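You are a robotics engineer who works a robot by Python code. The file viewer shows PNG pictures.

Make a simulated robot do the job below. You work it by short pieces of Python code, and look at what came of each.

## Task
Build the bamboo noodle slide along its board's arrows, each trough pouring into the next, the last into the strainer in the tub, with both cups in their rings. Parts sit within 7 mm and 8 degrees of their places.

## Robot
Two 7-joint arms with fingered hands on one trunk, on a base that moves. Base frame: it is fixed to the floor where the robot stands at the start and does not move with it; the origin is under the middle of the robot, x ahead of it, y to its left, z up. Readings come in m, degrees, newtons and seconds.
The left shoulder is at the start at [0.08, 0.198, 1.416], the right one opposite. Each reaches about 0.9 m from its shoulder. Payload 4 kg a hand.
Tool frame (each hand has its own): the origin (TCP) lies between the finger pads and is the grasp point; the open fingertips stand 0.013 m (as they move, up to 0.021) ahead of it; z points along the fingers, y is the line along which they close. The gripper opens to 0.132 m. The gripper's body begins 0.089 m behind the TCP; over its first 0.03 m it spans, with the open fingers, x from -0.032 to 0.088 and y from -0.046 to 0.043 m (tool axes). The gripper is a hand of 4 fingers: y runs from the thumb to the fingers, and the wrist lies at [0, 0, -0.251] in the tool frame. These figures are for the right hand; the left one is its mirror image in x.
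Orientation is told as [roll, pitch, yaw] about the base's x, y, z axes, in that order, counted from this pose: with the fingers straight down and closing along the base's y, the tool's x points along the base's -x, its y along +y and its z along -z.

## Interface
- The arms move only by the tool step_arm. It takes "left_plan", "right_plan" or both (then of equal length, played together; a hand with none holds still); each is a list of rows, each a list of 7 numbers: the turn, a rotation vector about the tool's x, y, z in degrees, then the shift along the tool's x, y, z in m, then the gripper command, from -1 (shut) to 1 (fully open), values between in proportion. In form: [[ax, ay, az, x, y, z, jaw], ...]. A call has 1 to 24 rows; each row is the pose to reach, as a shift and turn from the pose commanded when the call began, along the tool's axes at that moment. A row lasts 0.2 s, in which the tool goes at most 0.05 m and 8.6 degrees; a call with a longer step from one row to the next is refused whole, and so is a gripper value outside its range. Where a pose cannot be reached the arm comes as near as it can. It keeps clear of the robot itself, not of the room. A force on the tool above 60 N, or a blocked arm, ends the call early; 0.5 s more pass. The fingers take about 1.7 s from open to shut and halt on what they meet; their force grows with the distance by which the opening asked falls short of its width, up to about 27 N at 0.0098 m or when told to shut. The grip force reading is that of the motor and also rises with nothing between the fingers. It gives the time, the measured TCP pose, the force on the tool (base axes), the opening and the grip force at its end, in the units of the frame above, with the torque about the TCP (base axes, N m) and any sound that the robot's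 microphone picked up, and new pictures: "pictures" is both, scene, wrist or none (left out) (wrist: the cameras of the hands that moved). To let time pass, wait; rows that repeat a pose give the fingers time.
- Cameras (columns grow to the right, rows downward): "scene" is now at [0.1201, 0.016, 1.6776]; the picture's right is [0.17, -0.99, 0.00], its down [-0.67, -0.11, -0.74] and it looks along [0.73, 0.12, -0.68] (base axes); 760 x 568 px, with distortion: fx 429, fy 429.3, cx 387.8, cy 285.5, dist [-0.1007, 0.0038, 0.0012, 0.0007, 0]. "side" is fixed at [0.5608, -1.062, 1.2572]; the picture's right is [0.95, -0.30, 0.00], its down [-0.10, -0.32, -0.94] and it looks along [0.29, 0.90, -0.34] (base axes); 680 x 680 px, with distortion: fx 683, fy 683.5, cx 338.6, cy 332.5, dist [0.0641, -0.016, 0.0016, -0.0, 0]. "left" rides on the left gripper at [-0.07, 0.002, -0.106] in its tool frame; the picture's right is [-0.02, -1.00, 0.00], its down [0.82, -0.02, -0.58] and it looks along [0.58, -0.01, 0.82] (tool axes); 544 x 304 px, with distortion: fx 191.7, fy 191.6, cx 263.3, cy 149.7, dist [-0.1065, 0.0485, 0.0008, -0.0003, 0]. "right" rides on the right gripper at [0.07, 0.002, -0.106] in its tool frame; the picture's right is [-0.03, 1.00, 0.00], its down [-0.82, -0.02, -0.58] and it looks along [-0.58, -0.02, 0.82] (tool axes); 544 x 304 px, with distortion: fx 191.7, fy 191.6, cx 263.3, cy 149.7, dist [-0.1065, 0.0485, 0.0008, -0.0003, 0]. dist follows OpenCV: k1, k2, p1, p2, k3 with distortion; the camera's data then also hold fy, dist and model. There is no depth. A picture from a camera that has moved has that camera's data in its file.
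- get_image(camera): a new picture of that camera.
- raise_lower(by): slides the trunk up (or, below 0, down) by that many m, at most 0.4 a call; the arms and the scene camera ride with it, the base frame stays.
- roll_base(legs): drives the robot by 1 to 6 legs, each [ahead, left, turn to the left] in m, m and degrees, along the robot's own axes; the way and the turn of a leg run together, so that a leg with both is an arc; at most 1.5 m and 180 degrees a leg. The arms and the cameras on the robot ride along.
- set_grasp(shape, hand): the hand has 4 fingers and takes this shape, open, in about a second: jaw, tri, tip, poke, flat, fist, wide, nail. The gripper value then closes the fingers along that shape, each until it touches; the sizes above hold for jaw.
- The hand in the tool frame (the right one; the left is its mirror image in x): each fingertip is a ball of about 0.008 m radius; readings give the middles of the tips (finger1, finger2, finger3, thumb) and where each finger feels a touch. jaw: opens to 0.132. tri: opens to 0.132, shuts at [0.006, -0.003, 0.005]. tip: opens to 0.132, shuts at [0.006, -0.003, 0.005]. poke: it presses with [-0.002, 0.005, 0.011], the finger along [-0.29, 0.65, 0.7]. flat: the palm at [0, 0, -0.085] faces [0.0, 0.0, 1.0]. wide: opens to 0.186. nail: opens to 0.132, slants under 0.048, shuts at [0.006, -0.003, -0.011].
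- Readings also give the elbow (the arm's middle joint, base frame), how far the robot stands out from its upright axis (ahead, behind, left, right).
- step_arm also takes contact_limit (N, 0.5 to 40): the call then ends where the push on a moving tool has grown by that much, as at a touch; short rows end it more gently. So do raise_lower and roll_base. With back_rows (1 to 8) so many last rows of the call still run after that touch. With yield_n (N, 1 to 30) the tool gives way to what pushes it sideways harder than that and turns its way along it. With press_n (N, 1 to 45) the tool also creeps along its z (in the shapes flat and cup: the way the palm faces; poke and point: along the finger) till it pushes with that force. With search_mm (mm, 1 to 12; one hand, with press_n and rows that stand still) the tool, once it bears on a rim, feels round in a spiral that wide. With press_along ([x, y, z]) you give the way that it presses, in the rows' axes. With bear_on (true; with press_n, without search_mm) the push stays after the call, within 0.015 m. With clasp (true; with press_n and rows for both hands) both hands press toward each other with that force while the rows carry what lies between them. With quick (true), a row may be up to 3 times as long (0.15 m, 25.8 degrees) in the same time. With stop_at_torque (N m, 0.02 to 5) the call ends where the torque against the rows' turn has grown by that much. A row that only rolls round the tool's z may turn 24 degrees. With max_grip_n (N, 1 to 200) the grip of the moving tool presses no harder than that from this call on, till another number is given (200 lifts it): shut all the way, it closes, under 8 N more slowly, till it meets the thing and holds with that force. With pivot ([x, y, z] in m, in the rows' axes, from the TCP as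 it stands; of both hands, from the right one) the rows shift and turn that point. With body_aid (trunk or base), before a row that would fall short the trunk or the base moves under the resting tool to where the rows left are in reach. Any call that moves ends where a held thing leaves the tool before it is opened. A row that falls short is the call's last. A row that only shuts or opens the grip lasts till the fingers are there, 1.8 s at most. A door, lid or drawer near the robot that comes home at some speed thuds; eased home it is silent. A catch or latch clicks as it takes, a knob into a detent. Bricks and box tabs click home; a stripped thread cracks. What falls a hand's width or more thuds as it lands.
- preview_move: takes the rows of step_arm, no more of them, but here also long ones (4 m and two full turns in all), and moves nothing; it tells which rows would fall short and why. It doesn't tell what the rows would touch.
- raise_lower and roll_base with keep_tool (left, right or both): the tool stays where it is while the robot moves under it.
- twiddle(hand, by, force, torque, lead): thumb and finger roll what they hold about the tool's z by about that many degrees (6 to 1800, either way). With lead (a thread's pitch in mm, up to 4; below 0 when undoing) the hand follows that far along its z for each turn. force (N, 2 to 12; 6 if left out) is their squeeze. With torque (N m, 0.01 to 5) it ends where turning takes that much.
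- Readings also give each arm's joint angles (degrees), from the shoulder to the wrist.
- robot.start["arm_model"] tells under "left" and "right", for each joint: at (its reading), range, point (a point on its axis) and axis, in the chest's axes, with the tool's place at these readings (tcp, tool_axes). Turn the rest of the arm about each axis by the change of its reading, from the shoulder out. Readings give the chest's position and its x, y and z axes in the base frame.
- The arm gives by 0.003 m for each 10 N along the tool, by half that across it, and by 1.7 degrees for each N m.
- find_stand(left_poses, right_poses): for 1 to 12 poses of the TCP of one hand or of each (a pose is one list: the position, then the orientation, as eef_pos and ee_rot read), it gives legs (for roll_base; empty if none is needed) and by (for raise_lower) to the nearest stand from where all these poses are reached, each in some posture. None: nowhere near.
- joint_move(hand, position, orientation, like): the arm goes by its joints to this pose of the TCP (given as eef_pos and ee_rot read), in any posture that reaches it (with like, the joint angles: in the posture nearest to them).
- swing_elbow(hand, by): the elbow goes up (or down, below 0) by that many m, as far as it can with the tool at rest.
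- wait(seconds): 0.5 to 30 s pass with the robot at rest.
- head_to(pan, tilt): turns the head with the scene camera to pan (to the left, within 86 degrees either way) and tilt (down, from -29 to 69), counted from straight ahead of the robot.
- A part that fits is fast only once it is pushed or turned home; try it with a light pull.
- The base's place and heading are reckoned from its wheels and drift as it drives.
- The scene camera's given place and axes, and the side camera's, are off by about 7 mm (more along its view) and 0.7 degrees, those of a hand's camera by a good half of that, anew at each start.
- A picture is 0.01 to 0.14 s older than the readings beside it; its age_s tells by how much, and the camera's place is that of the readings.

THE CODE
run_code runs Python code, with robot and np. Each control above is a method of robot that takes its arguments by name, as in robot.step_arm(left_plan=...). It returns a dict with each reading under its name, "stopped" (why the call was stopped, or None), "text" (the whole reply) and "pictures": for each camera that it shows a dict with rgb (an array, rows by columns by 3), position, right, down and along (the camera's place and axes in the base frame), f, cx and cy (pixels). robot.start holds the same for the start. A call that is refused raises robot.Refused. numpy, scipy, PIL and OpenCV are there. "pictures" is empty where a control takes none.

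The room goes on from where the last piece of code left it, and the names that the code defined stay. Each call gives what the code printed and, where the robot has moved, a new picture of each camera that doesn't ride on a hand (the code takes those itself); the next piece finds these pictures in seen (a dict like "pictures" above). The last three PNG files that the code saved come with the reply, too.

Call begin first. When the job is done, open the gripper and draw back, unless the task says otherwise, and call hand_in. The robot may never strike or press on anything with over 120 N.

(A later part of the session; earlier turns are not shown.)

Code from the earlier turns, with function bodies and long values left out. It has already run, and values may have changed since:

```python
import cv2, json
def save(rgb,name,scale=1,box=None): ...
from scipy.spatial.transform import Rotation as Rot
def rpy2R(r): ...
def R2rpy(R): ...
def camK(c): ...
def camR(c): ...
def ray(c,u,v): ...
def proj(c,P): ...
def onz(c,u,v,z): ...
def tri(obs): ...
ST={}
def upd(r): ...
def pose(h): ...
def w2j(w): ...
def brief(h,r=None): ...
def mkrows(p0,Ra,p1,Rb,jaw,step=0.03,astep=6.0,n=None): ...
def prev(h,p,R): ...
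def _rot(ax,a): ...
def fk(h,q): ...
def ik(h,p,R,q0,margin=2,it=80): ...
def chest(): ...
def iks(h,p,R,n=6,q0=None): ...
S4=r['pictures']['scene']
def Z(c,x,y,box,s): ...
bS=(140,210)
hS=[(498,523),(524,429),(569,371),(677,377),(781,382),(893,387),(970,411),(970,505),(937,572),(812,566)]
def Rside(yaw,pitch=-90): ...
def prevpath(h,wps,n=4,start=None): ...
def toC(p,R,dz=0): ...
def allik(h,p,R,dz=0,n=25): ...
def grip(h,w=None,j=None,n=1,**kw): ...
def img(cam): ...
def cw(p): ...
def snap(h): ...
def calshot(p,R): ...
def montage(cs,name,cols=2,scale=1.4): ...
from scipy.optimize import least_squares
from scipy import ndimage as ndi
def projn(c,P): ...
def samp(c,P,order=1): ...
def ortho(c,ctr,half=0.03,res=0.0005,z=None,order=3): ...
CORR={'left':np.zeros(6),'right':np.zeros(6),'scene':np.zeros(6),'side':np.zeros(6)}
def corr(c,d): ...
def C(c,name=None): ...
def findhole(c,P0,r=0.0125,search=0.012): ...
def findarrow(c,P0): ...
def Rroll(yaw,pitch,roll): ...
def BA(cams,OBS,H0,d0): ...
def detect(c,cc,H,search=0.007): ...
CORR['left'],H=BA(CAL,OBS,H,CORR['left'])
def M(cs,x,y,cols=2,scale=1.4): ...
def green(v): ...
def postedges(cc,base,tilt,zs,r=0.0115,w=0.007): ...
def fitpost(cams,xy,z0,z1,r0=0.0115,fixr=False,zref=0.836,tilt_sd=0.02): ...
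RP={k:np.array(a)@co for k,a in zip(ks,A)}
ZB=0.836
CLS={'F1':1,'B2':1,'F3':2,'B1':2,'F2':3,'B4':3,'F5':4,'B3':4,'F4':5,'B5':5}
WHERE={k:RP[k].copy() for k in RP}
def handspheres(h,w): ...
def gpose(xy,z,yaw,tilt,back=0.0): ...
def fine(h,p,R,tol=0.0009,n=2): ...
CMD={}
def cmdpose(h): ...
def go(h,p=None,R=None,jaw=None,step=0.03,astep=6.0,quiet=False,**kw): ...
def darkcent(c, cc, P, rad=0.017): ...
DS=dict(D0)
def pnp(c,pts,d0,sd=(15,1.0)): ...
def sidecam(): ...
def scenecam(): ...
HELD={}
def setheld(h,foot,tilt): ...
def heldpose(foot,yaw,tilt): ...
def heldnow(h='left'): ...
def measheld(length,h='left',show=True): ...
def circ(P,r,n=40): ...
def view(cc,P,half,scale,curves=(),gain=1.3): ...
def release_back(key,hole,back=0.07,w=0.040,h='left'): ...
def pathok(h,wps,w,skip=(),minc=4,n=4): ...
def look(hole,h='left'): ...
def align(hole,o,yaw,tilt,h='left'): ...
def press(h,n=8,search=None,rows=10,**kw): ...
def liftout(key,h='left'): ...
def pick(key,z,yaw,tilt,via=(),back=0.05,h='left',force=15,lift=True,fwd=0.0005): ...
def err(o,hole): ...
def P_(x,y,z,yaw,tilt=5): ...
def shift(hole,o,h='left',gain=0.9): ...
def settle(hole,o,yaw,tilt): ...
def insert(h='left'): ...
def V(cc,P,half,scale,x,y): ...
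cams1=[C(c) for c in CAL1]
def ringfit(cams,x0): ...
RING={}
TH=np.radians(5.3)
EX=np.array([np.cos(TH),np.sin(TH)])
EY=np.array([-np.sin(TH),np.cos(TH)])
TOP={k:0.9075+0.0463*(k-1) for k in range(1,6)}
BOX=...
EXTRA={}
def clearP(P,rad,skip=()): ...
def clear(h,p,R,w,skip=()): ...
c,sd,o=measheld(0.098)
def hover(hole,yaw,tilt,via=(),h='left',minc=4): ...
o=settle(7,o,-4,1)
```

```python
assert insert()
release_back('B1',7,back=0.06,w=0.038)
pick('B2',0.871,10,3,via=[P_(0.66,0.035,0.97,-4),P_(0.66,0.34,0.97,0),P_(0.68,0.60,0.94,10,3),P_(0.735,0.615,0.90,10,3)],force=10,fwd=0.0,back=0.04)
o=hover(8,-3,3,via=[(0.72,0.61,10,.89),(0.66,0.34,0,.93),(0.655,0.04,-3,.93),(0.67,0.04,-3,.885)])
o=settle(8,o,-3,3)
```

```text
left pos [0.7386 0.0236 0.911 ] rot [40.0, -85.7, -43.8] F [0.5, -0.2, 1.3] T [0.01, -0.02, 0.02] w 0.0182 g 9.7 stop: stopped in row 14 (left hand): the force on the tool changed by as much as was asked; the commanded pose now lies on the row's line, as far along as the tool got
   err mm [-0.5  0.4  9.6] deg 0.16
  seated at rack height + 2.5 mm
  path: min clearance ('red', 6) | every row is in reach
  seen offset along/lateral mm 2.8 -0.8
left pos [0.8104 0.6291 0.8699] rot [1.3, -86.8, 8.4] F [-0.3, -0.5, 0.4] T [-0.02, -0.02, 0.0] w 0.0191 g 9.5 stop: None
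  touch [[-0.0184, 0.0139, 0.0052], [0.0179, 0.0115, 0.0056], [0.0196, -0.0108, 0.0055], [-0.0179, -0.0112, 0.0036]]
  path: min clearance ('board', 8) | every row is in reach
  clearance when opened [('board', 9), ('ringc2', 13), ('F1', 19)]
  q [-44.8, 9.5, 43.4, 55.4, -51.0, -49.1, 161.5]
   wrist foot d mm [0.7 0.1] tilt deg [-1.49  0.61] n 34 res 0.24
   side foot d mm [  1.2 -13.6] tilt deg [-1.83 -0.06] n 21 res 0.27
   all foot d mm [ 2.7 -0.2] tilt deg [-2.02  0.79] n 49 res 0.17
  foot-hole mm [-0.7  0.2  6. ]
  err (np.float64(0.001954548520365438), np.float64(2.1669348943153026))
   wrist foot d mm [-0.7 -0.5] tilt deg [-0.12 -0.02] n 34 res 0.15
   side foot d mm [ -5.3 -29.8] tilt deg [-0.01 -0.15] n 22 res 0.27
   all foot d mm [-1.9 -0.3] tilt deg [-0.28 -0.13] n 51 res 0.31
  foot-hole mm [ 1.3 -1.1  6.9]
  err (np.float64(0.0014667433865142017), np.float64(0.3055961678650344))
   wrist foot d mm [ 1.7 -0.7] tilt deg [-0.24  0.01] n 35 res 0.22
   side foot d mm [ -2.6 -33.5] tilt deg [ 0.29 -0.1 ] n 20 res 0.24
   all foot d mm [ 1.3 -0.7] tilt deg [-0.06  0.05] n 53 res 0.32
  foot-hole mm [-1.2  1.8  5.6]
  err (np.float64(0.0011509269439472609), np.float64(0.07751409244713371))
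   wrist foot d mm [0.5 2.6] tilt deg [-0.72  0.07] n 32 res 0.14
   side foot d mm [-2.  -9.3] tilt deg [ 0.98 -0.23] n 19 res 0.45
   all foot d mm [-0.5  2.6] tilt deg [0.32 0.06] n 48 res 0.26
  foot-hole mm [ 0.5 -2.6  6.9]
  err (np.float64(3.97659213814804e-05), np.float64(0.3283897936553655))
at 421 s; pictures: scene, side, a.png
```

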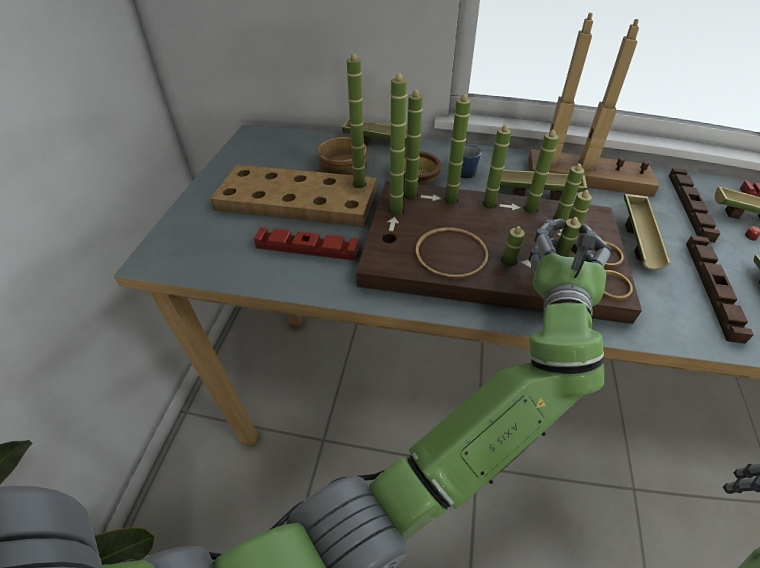

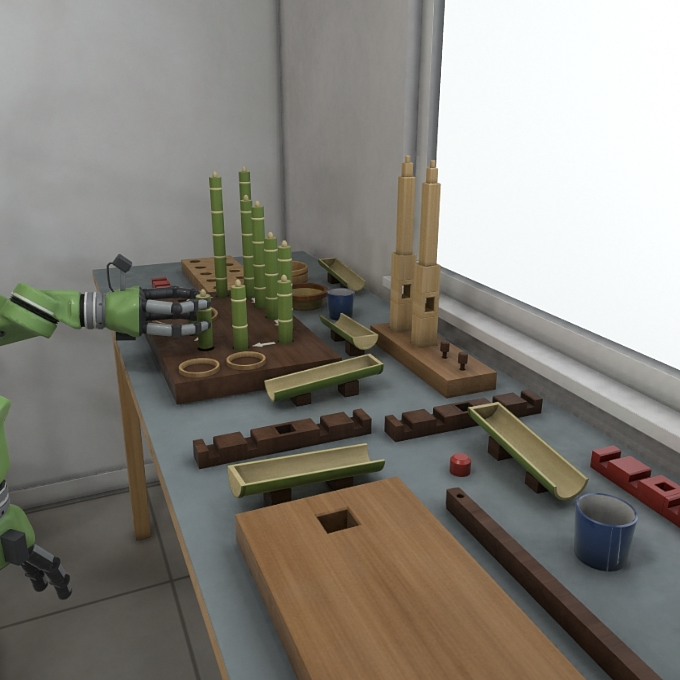

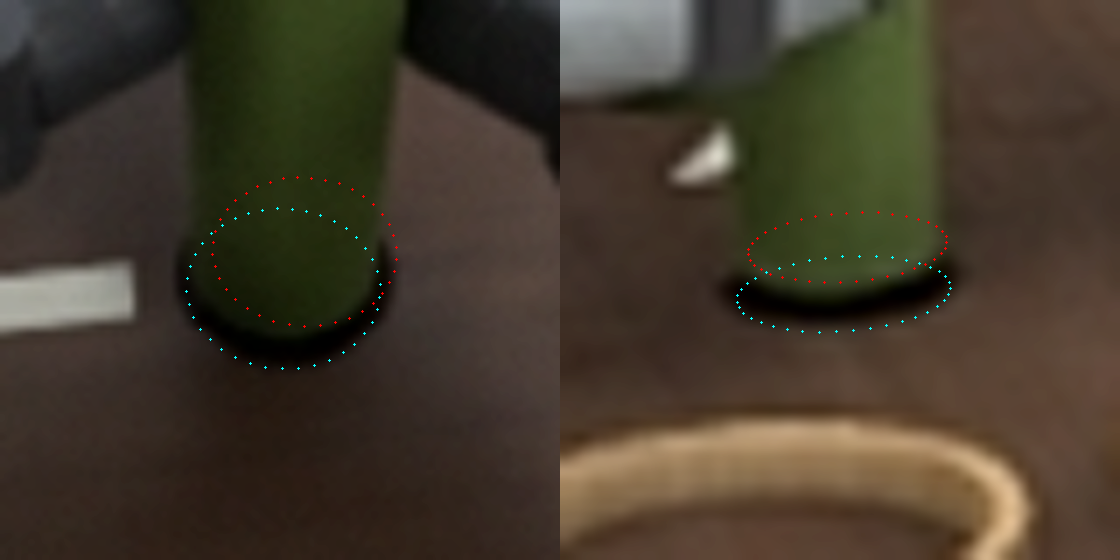

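```python
assert insert()
release_back('B2',8,back=0.045,w=0.038)
pick('B5',0.925,0,1,via=[P_(0.63,0.045,0.97,-3),P_(0.65,0.34,0.97,0),P_(0.68,0.44,0.94,0,2)],force=12,fwd=0.0)
o=hover(0,5,1,via=[(0.68,0.44,0),(0.665,0.39,3)])
o=settle(0,o,5,1)
```

```text
left pos [0.6795 0.0376 0.8736] rot [7.6, -85.0, -10.8] F [-0.1, 0.1, 1.1] T [-0.02, 0.01, 0.03] w 0.0195 g 9.5 stop: stopped in row 14 (left hand): the force on the tool changed by as much as was asked; the commanded pose now lies on the row's line, as far along as the tool got
   err mm [ 1.3 -1.  11.1] deg 0.1
  seated at rack height + 3.7 mm
  path: min clearance ('B5', 8) | every row is in reach
  seen offset along/lateral mm 1.8 -0.5
left pos [0.8263 0.4355 0.9243] rot [-12.9, -89.0, 13.1] F [0.2, 0.0, 0.1] T [0.01, 0.01, -0.04] w 0.0216 g 11.7 stop: None
  touch [[-0.0171, 0.0115, 0.0042], [0.0183, 0.0116, 0.0036], [0.0182, -0.0114, 0.0048], [-0.0189, -0.012, 0.0048]]
  path: min clearance ('F4', 33) | every row is in reach
  clearance when opened [('board', 46), ('ringtub', 57), ('F4', 62)]
  q [-13.7, -19.2, 62.7, 76.6, -15.4, -39.2, 121.9]
   wrist foot d mm [-0.1 -0.5] tilt deg [-2.16 -0.8 ] n 82 res 0.42
   side foot d mm [ -1.4 -14.3] tilt deg [-0.45 -0.32] n 95 res 0.27
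   all foot d mm [-0.4 -0.6] tilt deg [-0.46 -0.64] n 177 res 0.28
  foot-hole mm [-0.2  1.9  6. ]
  err (np.float64(0.0014377748528573214), np.float64(0.7917240196762008))
   wrist foot d mm [ 2.1 -0.6] tilt deg [-2.16 -0.68] n 81 res 0.33
   side foot d mm [ -0.8 -17.9] tilt deg [-0.37  0.02] n 98 res 0.26
   all foot d mm [ 0.4 -0.8] tilt deg [-0.39 -0.51] n 181 res 0.29
  foot-hole mm [-0.4  0.1  6.2]
  err (np.float64(0.0006997433776182246), np.float64(0.6441915547838307))
at 449 s; pictures: scene, side, a.png
```

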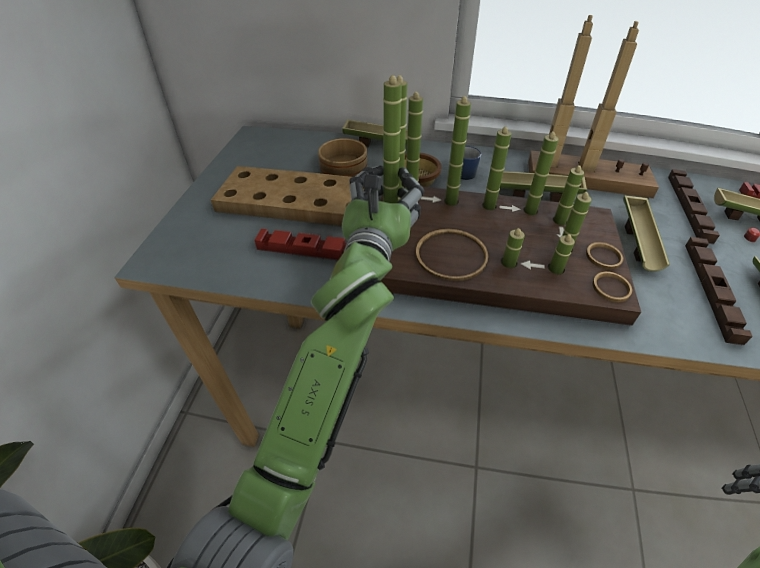

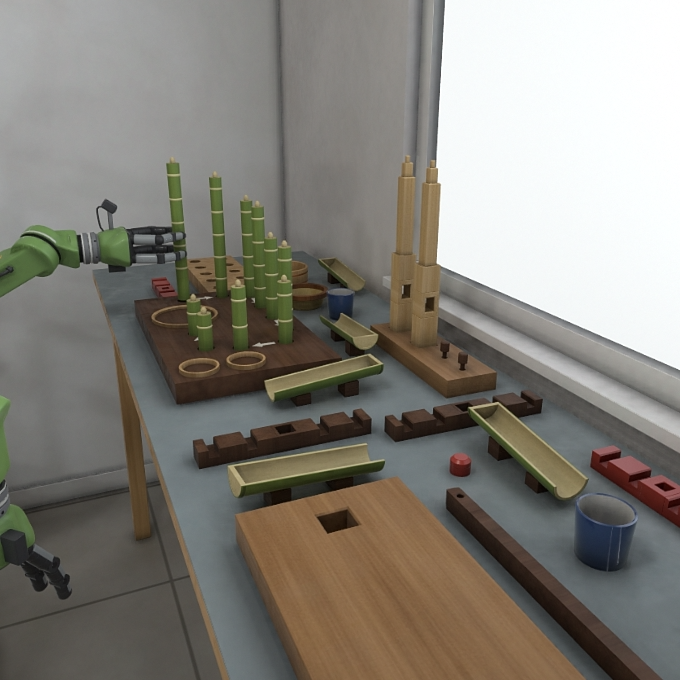

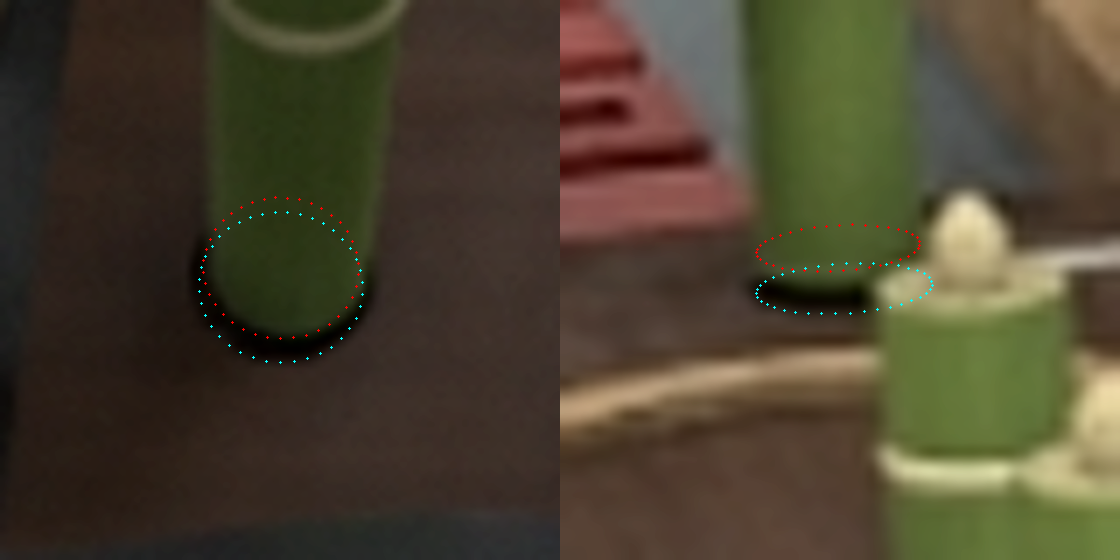

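```python
assert insert()
release_back('B5',0,back=0.05)
wps=[P_(0.63,0.40,0.95,5),P_(0.65,0.52,0.97,5,10)]
assert pathok('left',wps,0.04)
for a,b in wps: go('left',a,b,quiet=True)
grip('left',j=1)
CAL=[]
def shots(h,wps,w=0.132,minc=15):
    for a,b in wps:
        if not pathok(h,[(a,b)],w,minc=minc): print('skip',a); continue
        go(h,a,b,quiet=True); upd(robot.wait(seconds=0.5)); CAL.append(snap(h)); print(len(CAL)-1,ST[h+'_joint angles'])
shots('left',[P_(0.80,0.60,0.95,-25,12),P_(0.84,0.62,0.92,-15,5),P_(0.84,0.50,0.95,-10,15),P_(0.84,0.50,1.06,-5,35),P_(0.80,0.56,1.10,-10,40)])
montage(CAL,'a.png')
```

```text
left pos [0.6706 0.3274 0.9268] rot [6.8, -88.8, -1.9] F [-1.0, 1.1, 0.7] T [0.02, 0.03, -0.01] w 0.0202 g 12.4 stop: stopped in row 13 (left hand): the force on the tool changed by as much as was asked; the commanded pose now lies on the row's line, as far along as the tool got
   err mm [-0.7 -0.3  9.6] deg 0.25
  seated at rack height + 2.5 mm
  path: min clearance ('B5', 20) | every row is in reach
  path: min clearance ('B5', 91) | every row is in reach
0 [28.3, 57.5, 19.4, 19.8, 92.3, -71.5, 34.6]
  path: min clearance ('rack', 47) | every row is in reach
1 [25.7, 72.9, -7.2, 18.5, 102.7, -52.6, 10.4]
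  path: min clearance ('rack', 48) | every row is in reach
2 [13.2, 41.7, 21.4, 50.7, 52.8, -55.1, 69.1]
  path: min clearance ('F4', 71) | every row is in reach
3 [9.9, 66.8, 25.4, 30.3, 41.0, -82.8, 96.0]
  path: min clearance ('F4', 72) | every row is in reach
4 [17.5, 78.4, 22.7, 21.3, 52.8, -93.7, 90.6]
at 471 s; pictures: scene, side, a.png
```

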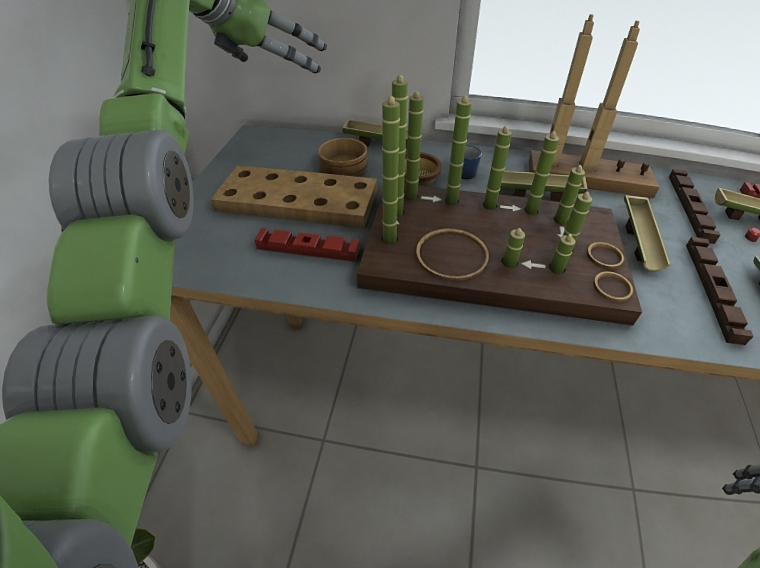

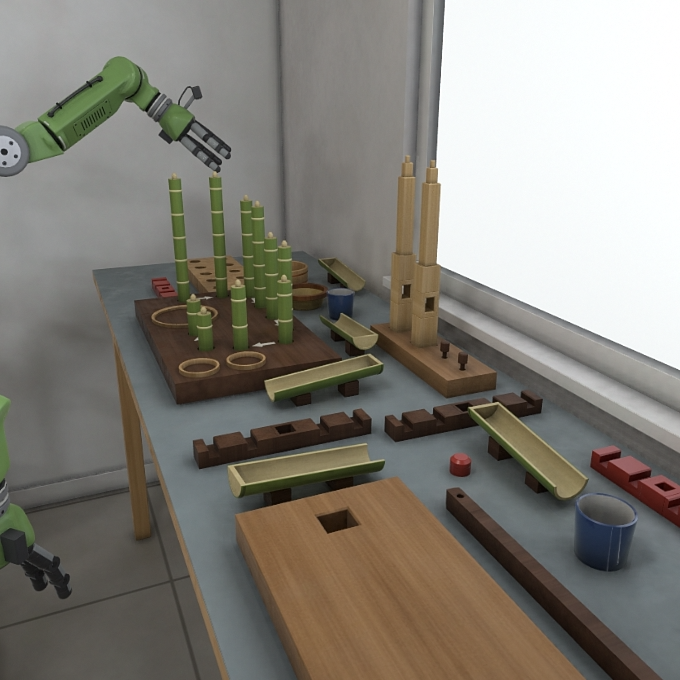

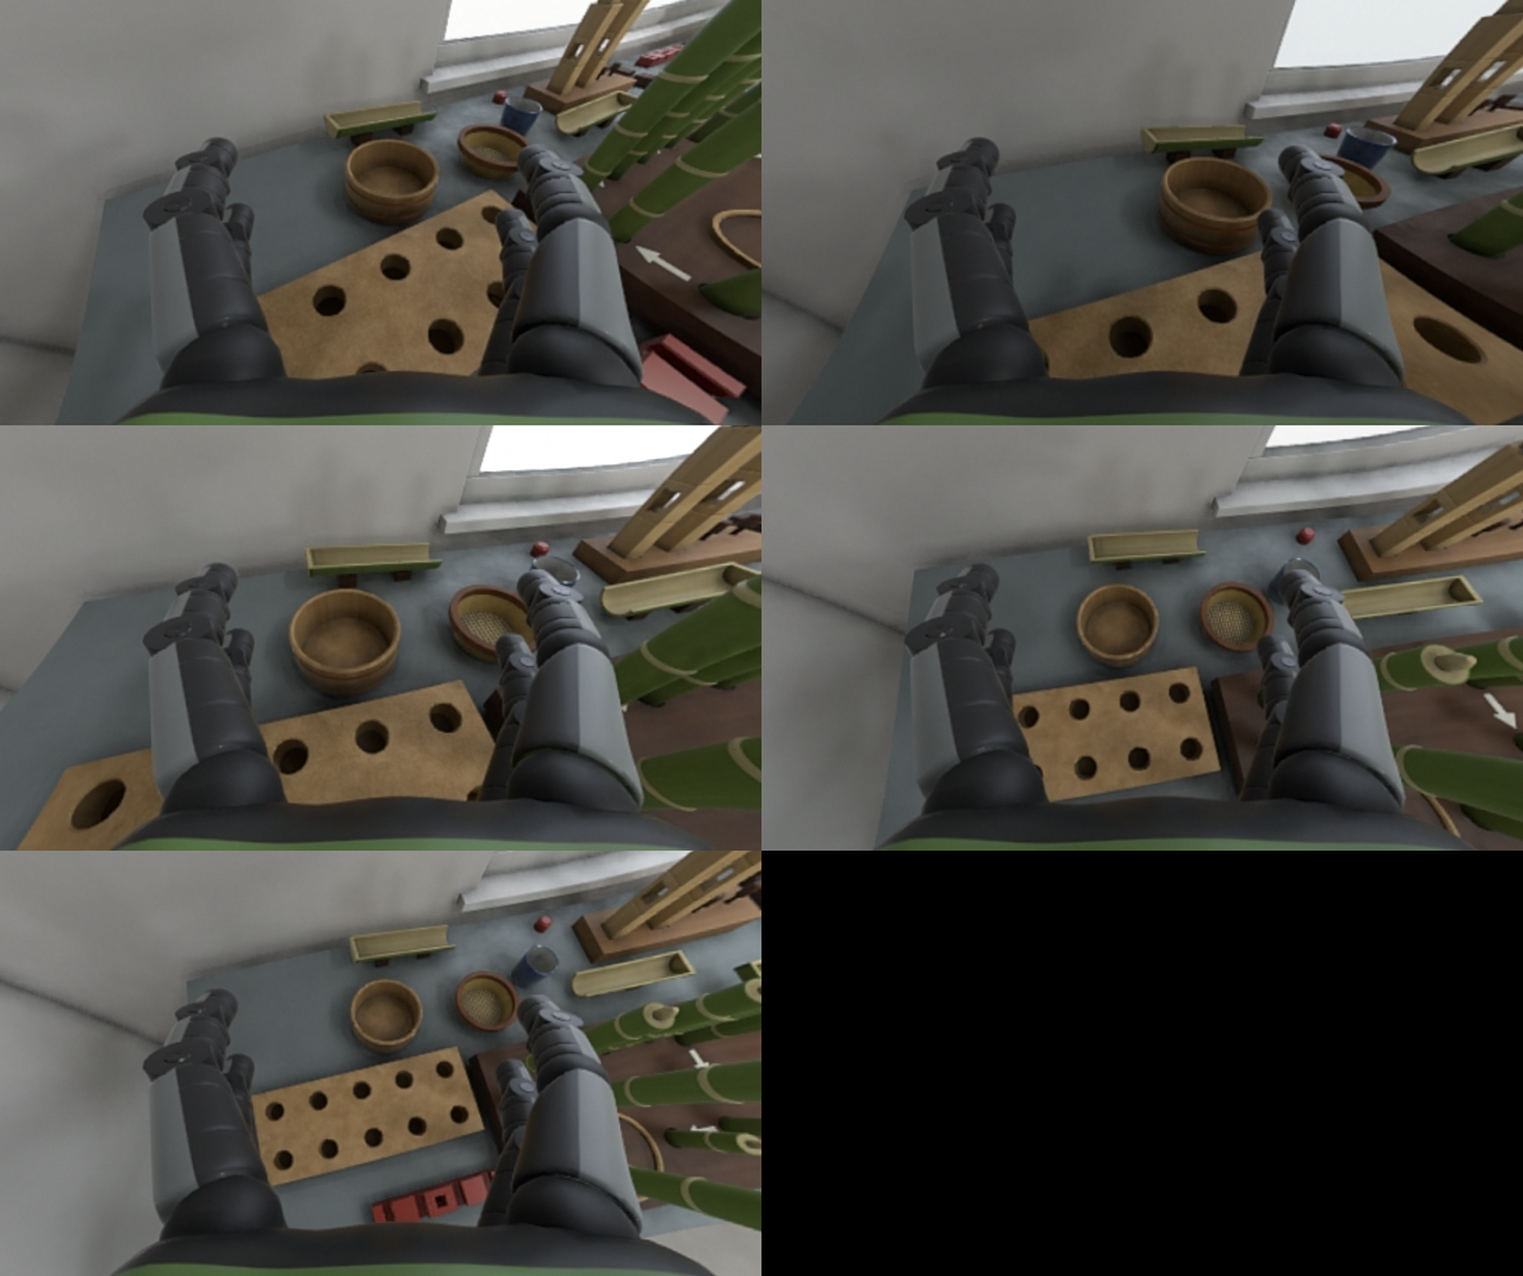

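```python
BK=list(CAL); camsB=[C(c) for c in BK]
T0=tri([M(BK,392,171),M(BK,1215,190),M(BK,344,627),M(BK,1117,619),M(BK,386,1013)]); print(T0)
S0_=tri([M(BK,1237,617),M(BK,486,1000)]); print(S0_)
print(tri([M(BK,521,106),M(BK,1368,140),M(BK,540,958)]))
def edgefit(cams,x0,w=0.004,sign=0,chan=None,arc=None,it=3):
    # fit horizontal circle (x,y,z,r) to the strongest radial colour edge
    x=np.array(x0,float)
    for k in range(it):
        obs=[]
        for c in cams:
            th=np.linspace(0,2*np.pi,72,endpoint=False)
            if arc is not None:
                d=x[:2]-c['position'][:2]; a0=np.arctan2(d[1],d[0]); th=a0+np.radians(np.linspace(*arc,50))
            rs=np.arange(-w,w,0.0002)+x[3]
            Q=x[:3]+np.stack([np.outer(np.cos(th),rs),np.outer(np.sin(th),rs),np.zeros((len(th),len(rs)))],-1)
            v=samp(c,Q); g=ndi.gaussian_filter1d(v,2,axis=1,order=1)
            dv=np.linalg.norm(g,axis=-1) if chan is None else np.clip(g@np.array(chan,float),0,None)
            for i in range(len(th)):
                j=dv[i].argmax()
                if 1<j<len(rs)-2 and dv[i,j]>0.8:
                    d=Q[i,j]-c['position']; obs.append(np.r_[c['position'],d])
        O=np.array(obs)
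        def res(x):
            P=O[:,:3]+O[:,3:]*((x[2]-O[:,2])/O[:,5])[:,None]; return (np.linalg.norm(P[:,:2]-x[:2],axis=1)-x[3])*1000
        f=least_squares(res,x,loss='cauchy',f_scale=0.6,x_scale=0.001); x=f.x
    return x,len(O),round(float(np.median(np.abs(f.fun))),2)
TUB=edgefit(camsB,np.r_[T0[0],0.053],chan=[-1,0,1],arc=(-100,100),w=0.005); print(TUB)
STR=edgefit(camsB,np.r_[S0_[0],0.053],chan=[-1,0,1],arc=(-100,100),w=0.005); print(STR)
cv=[(circ(TUB[0][:3],TUB[0][3],60),(0,255,255)),(circ(np.r_[TUB[0][:2],0.8],TUB[0][3],60),(255,0,0)),(circ(STR[0][:3],STR[0][3],60),(0,255,255)),(circ(np.r_[STR[0][:2],0.8],0.04,60),(255,0,0))]
save(np.vstack([view(camsB[k],(TUB[0][:3]+STR[0][:3])/2,(110,50),6,cv) for k in (0,2)]),'a.png')
cD=C(DS); save(view(cD,(TUB[0][:3]+STR[0][:3])/2+[0.02,0,0],(60,40),11,cv),'b.png')
```

```text
(array([0.9328, 0.5086, 0.8382]), [0.0029, 0.0008, 0.0016, 0.0027, 0.001])
(array([0.9326, 0.3373, 0.8313]), [0.002, 0.002])
(array([0.9917, 0.2245, 0.8457]), [0.001, 0.0032, 0.0023])
(array([0.932 , 0.5086, 0.8453, 0.0552]), 227, 0.63)
(array([0.9326, 0.336 , 0.8348, 0.0539]), 139, 0.6)
at 471 s; pictures: a.png, b.png
```

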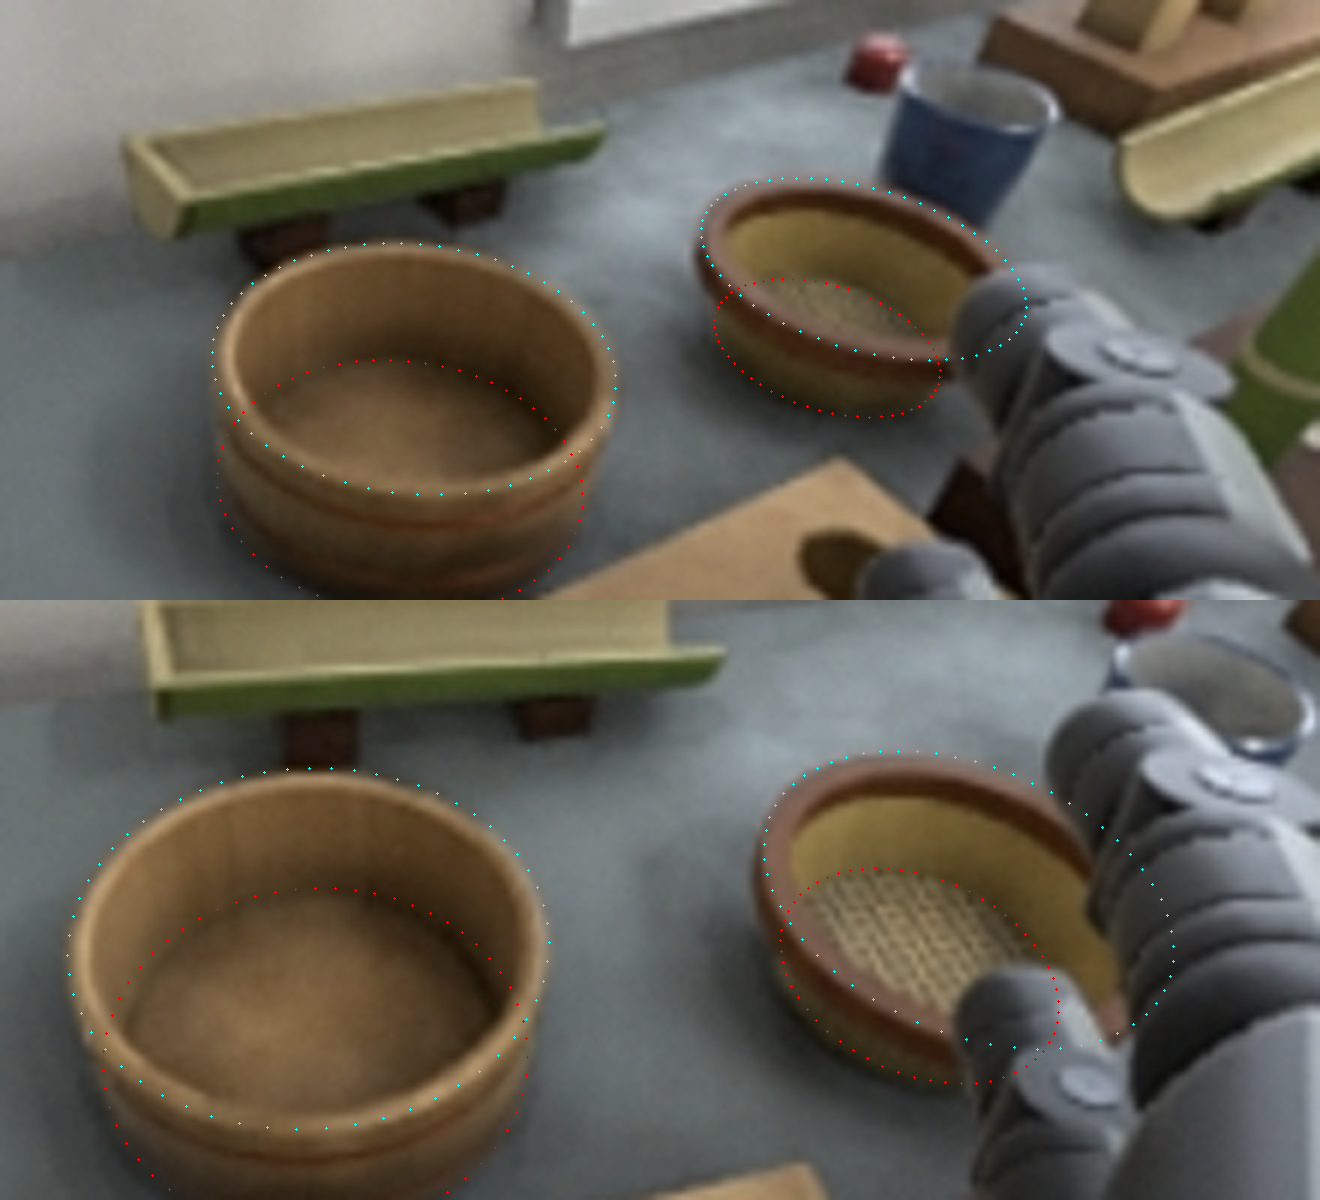

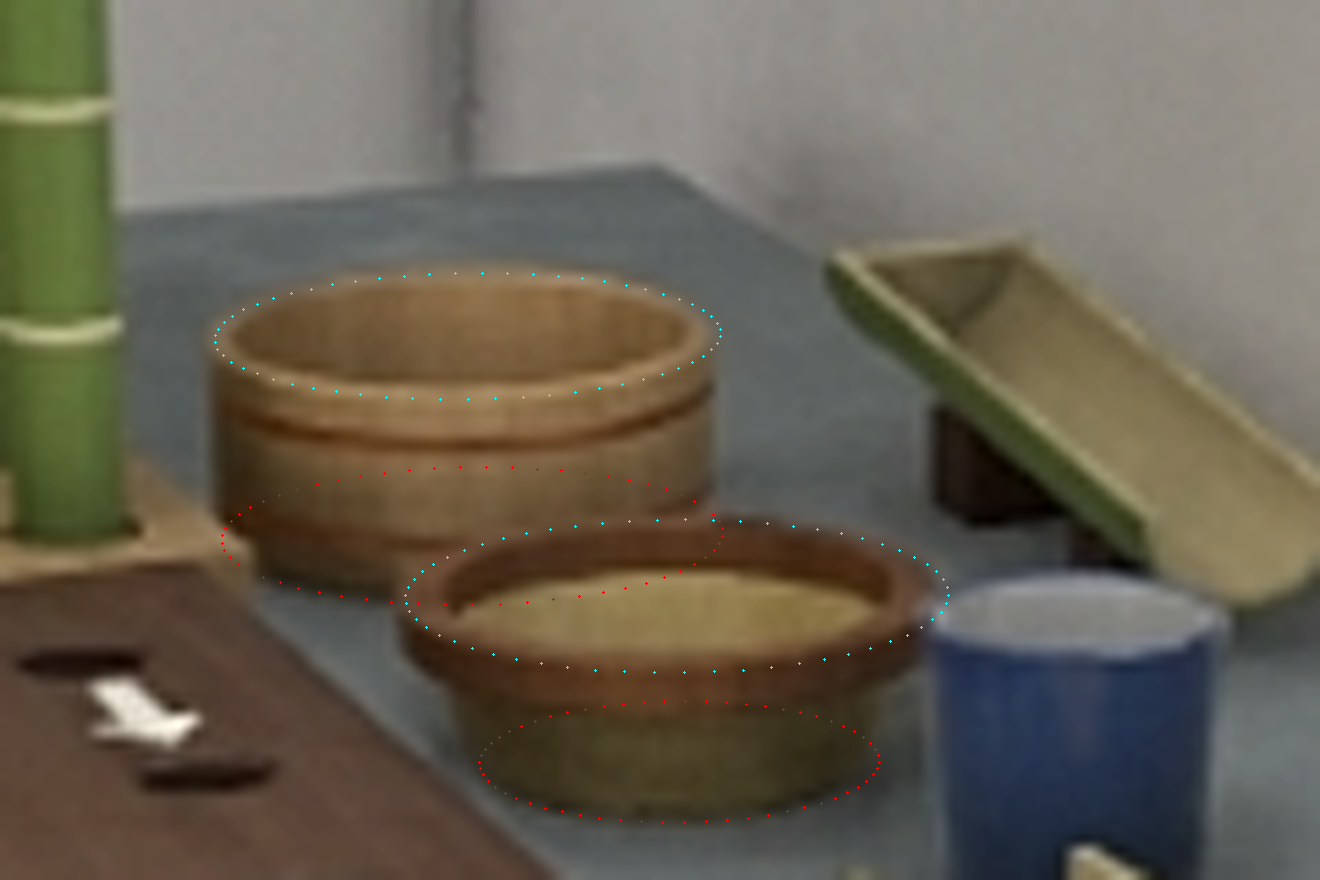

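```python
REG=np.zeros(3)
def regRT(g=None):
    g=REG if g is None else g
    return Rot.from_euler('z',g[2]).as_matrix(),np.array([g[0],g[1],0.])
def pose(h):
    A,t=regRT(); return A@np.array(ST[h+'_eef_pos'],float)+t, A@rpy2R(ST[h+'_ee_rot'])
def chest():
    A,t=regRT(); return A@np.array(ST['chest position'])+t, A@np.array(ST['chest axes']).T
def applyreg(c,g=None):
    A,t=regRT(g); e=dict(c); e['position']=A@np.array(c['position'])+t
    for k in ('right','down','along'): e[k]=A@np.array(c[k])
    return e
def snap(h):
    c=applyreg(img(h)); c['tool']=pose(h); c['hand']=h; return c
def scenecam():
    raw=dict(img('scene')); c=applyreg(raw); c['hand']='scene'; c['raw']=raw; return c
RH=np.array([np.r_[RP[k],0.830] for k in sorted(RP)])
# refine rack holes with wrist views
def rackdet(cc,RH,search=0.005,smin=0.55):
    out=[]
    for i in range(10):
        uv=projn(cc,RH[i]); hh,ww=cc['rgb'].shape[:2]
        if not(10<uv[0]<ww-10 and 10<uv[1]<hh-10) or (RH[i]-cc['position'])@cc['along']<0.05: continue
        p,rr,s,e=findhole(cc,RH[i],r=0.0135,search=search)
        if s>smin and e<0.6 and 0.0122<rr<0.0148: out.append((i,projn(cc,p),rr,p))
    return out
ob=[rackdet(c,RH) for c in camsB]
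for i in range(10):
    o=[(c,*a[1]) for c,b in zip(camsB,ob) for a in b if a[0]==i]; ps=[a[3] for b in ob for a in b if a[0]==i]
    if ps: print(i,len(o),np.round((np.mean(ps,0)-RH[i])*1000,1),tri(o)[0] if len(o)>2 else '',np.round([a[2]*1000 for b in ob for a in b if a[0]==i],1))
# bring the left hand back, high and out of the view
go('left',[0.72,0.80,1.10],Rside(15,-55),quiet=True)
SC=[]
for dz,views in ((0,[(10,48),(30,40),(-10,35)]),(0.17,[(15,55)]),(0.17,[(10,48),(35,55),(-15,45)])):
    if dz: upd(robot.raise_lower(by=dz)); CMD.clear()
    for pan,tl in views: upd(robot.head_to(pan=pan,tilt=tl)); SC.append(scenecam())
print(ST['chest position'],ST['trunk travel left (down, up)'])
montage(SC[:6],'a.png',3,0.7)
```

```text
0 2 [-0.1 -0.8  0. ]  [13.2 13.3]
1 4 [-0.1  0.   0. ] [0.8134 0.6292 0.8285] [13.4 13.5 13.2 13.2]
2 4 [0.1 0.1 0. ] [0.8191 0.5644 0.8285] [13.4 13.6 13.  12.9]
3 4 [0.1 0.1 0. ] [0.8244 0.4999 0.829 ] [13.4 13.4 13.  13.3]
4 3 [0.6 0.1 0. ] [0.8309 0.4345 0.8263] [13.4 13.4 13.2]
5 1 [0.6 0.8 0. ]  [13.3]
6 1 [0.9 0.  0. ]  [13.]
7 3 [0.5 0.3 0. ] [0.7492 0.5584 0.8291] [13.4 13.2 13. ]
8 2 [1.  0.5 0. ]  [13.2 13.2]
9 3 [1.1 0.5 0. ] [0.7608 0.4288 0.8288] [13.6 13.4 13.3]
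[-0.0044, 0.1614, 1.4291] [-0.84, 0.0]
at 488 s; pictures: scene, side, a.png
```

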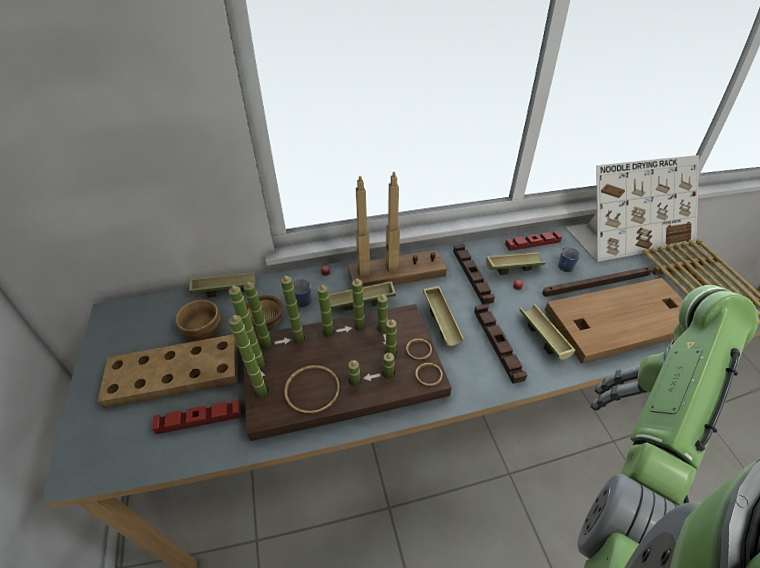

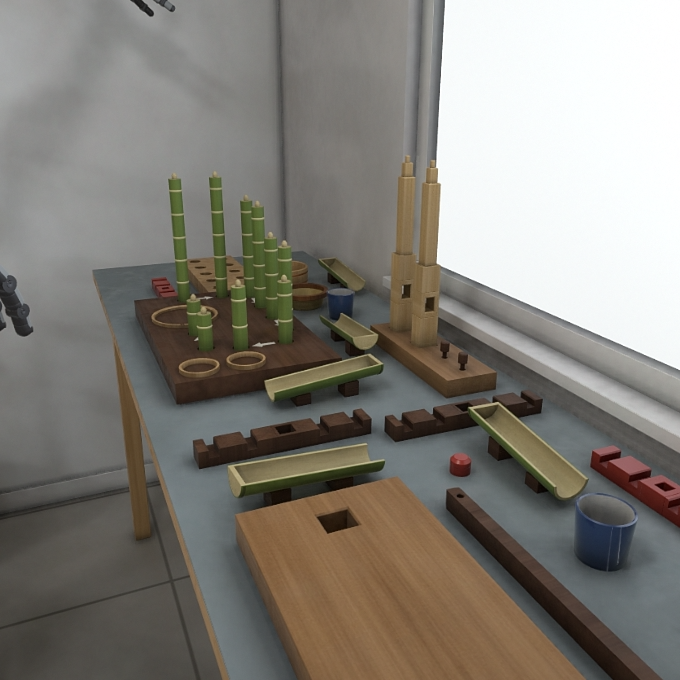

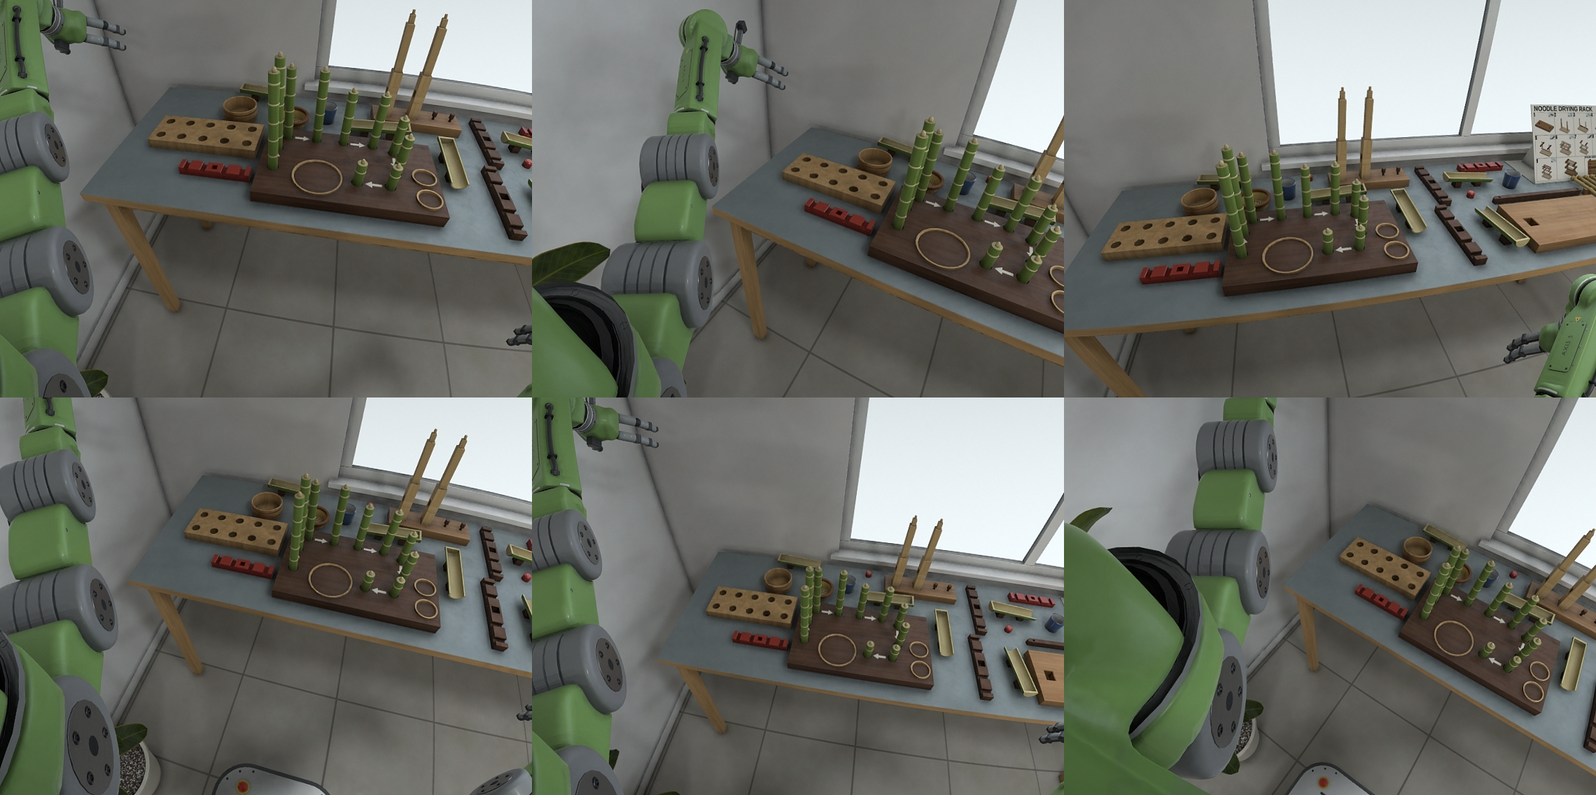

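```python
RH[:,0]+=0.0005; RH[:,1]+=0.0002
AR=[]
for i in range(5):
    ps=[]
    for cc in cams1:
        a=findarrow(cc,(H[2*i]+H[2*i+1])/2)
        if a and 240<a[1]<480 and a[3]<12 and a[2]>130: ps.append(a[0])
    AR.append(np.median(ps,0))
AR=np.array(AR)
def inview(cc,P,m=12):
    uv=projn(cc,P); hh,ww=cc['rgb'].shape[:2]; d=P-cc['position']
    return m<uv[0]<ww-m and m<uv[1]<hh-m and d@cc['along']>0.55*np.linalg.norm(d)
def ringxy(cc,g,search=0.01):
    im,G=ortho(cc,g[:3],g[3]+search+0.007,0.0005,order=1); b=np.clip(im[...,0]*.5+im[...,1]*.5-im[...,2]*.7,0,None).astype(np.float32)
    n=int((g[3]+0.006)/0.0005); yy,xx=np.mgrid[-n:n+1,-n:n+1]; rr=np.hypot(xx,yy)*0.0005; k=np.exp(-((rr-g[3])/0.0018)**2/2).astype(np.float32)
    sc=cv2.matchTemplate(b,k,cv2.TM_CCOEFF_NORMED); i,j=np.unravel_index(sc.argmax(),sc.shape); return G[i+n,j+n],sc.max()
def landmarks(cc,search=0.008):
    out=[]
    for i,P in enumerate(RH):
        if inview(cc,P):
            p,rr,s,e=findhole(cc,P,r=0.0135,search=search)
            if s>0.55 and e<0.8 and 0.012<rr<0.0152: out.append(('r%d'%i,P,projn(cc,p)))
    for i,P in enumerate(AR):
        if inview(cc,P):
            im,G=ortho(cc,P,0.03,0.0005,order=1); b=im[...,2]-0.6*np.abs(im[...,0]-im[...,2]); m=b>(np.median(b)+b.max())/2
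            lab,n=ndi.label(m)
            if n==0 or b.max()<110: continue
            ar=ndi.sum(m,lab,range(1,n+1)); k=np.argmax(ar); p=G[lab==k+1].mean(0)
            if 220<ar[k]*0.25<450 and np.linalg.norm(p-P)<search+0.002: out.append(('a%d'%i,P,projn(cc,p)))
    for k,g in RING.items():
        if inview(cc,g[:3]):
            p,s=ringxy(cc,g,search)
            if s>0.62: out.append((k,g[:3],projn(cc,p)))
    return out
for it in range(2):
    LM=[landmarks(C(s)) for s in SC]; n=len(SC)
    def res(x):
        e=x[6:].reshape(n,6); out=[x[:3]/10,x[3:6]/1,(e/np.array([.5,.5,.5,.05,.05,.05])).ravel()]
        for s,lm,ee in zip(SC,LM,e):
            cc=corr(s,x[:6]+ee); out+=[(projn(cc,P)-uv)/0.25 for _,P,uv in lm]
        return np.concatenate(out)
    f=least_squares(res,np.r_[CORR['scene'],np.zeros(6*n)],loss='soft_l1',f_scale=2,x_scale='jac'); CORR['scene']=f.x[:6]
    print([len(l) for l in LM],f.x[:6],0.25*np.sqrt(np.mean(f.fun[6+6*n:]**2)),np.sqrt(np.mean(f.x[6:].reshape(n,6)**2,0)))
def register(cams=None,search=0.012,apply=True,verbose=True):
    # cams: scene or wrist pictures taken with the present REG
    global REG
    cams=cams or [scenecam()]; d=np.zeros(3); c0=np.array([0.72,0.25,0])
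    def move(cc,d):
        A=Rot.from_euler('z',d[2]).as_matrix(); t=c0-A@c0+[d[0],d[1],0]; return applyreg(cc,np.r_[t[:2],d[2]]),A,t
    for it in range(2):
        L_=[(C(c),landmarks(move(C(c),d)[0],search if it==0 else 0.005)) for c in cams]
        if sum(len(l) for _,l in L_)<2: print('too few landmarks'); return None
        def res(d): return np.r_[np.concatenate([(projn(move(cc,d)[0],P)-uv) for cc,l in L_ for _,P,uv in l]),d[2]*20]
        f=least_squares(res,d,loss='soft_l1',f_scale=0.4,x_scale=0.001); d=f.x
    if verbose: print('register',[n for _,l in L_ for n,_,_ in l],'shift mm',np.round(d[:2]*1000,1),'deg',round(np.degrees(d[2]),2),'rms px',round(float(np.sqrt(np.mean(f.fun**2))),2))
    if apply:
        _,A,t=move(cams[0],d); A0,t0=regRT(); REG=np.r_[(A@t0+t)[:2],REG[2]+d[2]]; CMD.clear()
    return d
for s in SC: register([s],apply=False)
s4=dict(S4); s4['hand']='scene'; cc=C(s4); print('start odometry offset',np.mean([onz(cc,*Z(S4,*hS[i],bS,3.5)[1:],ZB)-H[i] for i in range(10)],0))
```

```text
[16, 15, 16, 16, 16, 17, 16] [ 5.6984  1.431  15.1474  0.9498 -0.0545 -0.4886] 0.274771024955089 [0.2209 0.0567 0.1923 0.0121 0.0164 0.0126]
[16, 15, 16, 16, 16, 17, 16] [ 5.6785  1.2688 15.1355  0.94   -0.0532 -0.485 ] 0.274791041102804 [0.2356 0.0611 0.2224 0.0127 0.017  0.0126]
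register ['r0', 'r1', 'r2', 'r3', 'r4', 'r5', 'r6', 'r7', 'r8', 'r9', 'a1', 'a2', 'a4', 'tub', 'c1', 'c2'] shift mm [-0.1  0.2] deg -0.0 rms px 0.23
register ['r0', 'r1', 'r2', 'r3', 'r4', 'r5', 'r6', 'r7', 'r8', 'r9', 'a1', 'a2', 'a3', 'a4', 'tub'] shift mm [-0.2  0.6] deg -0.09 rms px 0.4
register ['r0', 'r1', 'r2', 'r3', 'r4', 'r5', 'r6', 'r7', 'r8', 'r9', 'a1', 'a2', 'a4', 'tub', 'c1', 'c2'] shift mm [-0.2 -0.5] deg -0.0 rms px 0.24
register ['r0', 'r1', 'r2', 'r3', 'r4', 'r5', 'r6', 'r7', 'r8', 'r9', 'a1', 'a2', 'a4', 'tub', 'c1', 'c2'] shift mm [-0.1  0.2] deg 0.01 rms px 0.22
register ['r0', 'r1', 'r2', 'r3', 'r4', 'r5', 'r6', 'r7', 'r8', 'r9', 'a1', 'a2', 'a4', 'tub', 'c1', 'c2'] shift mm [-0.1 -0.3] deg 0.02 rms px 0.18
register ['r0', 'r1', 'r2', 'r3', 'r4', 'r5', 'r6', 'r7', 'r8', 'r9', 'a1', 'a2', 'a3', 'a4', 'tub', 'c1', 'c2'] shift mm [0.1 0.7] deg 0.01 rms px 0.38
register ['r0', 'r1', 'r2', 'r3', 'r4', 'r5', 'r6', 'r7', 'r8', 'r9', 'a1', 'a2', 'a4', 'tub', 'c1', 'c2'] shift mm [-0.6 -1. ] deg 0.02 rms px 0.18
start odometry offset [-0.0003  0.0028  0.0001]
at 488 s; pictures: none, as the robot has not moved
```

```python
scs=[C(s) for s in SC]; sdN=sidecam()
def gridview(cc,box,scale,step=20):
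    im=cv2.resize(cc['rgb'][box[1]:box[3],box[0]:box[2]],None,fx=scale,fy=scale,interpolation=cv2.INTER_CUBIC); return im
save(scs[6]['rgb'],'a.png',4.5,(320,150,660,400))
save(sdN['rgb'],'b.png',4,(210,240,600,520))
save(scs[2]['rgb'],'c.png',4.5,(380,110,760,380))
print([np.round(c['position'],3) for c in scs])
```

```text
[array([0.116, 0.183, 1.335]), array([0.111, 0.218, 1.349]), array([0.13 , 0.149, 1.358]), array([0.106, 0.188, 1.494]), array([0.117, 0.183, 1.669]), array([0.094, 0.214, 1.658]), array([0.12 , 0.142, 1.674])]
at 488 s; pictures: a.png, b.png, c.png
```

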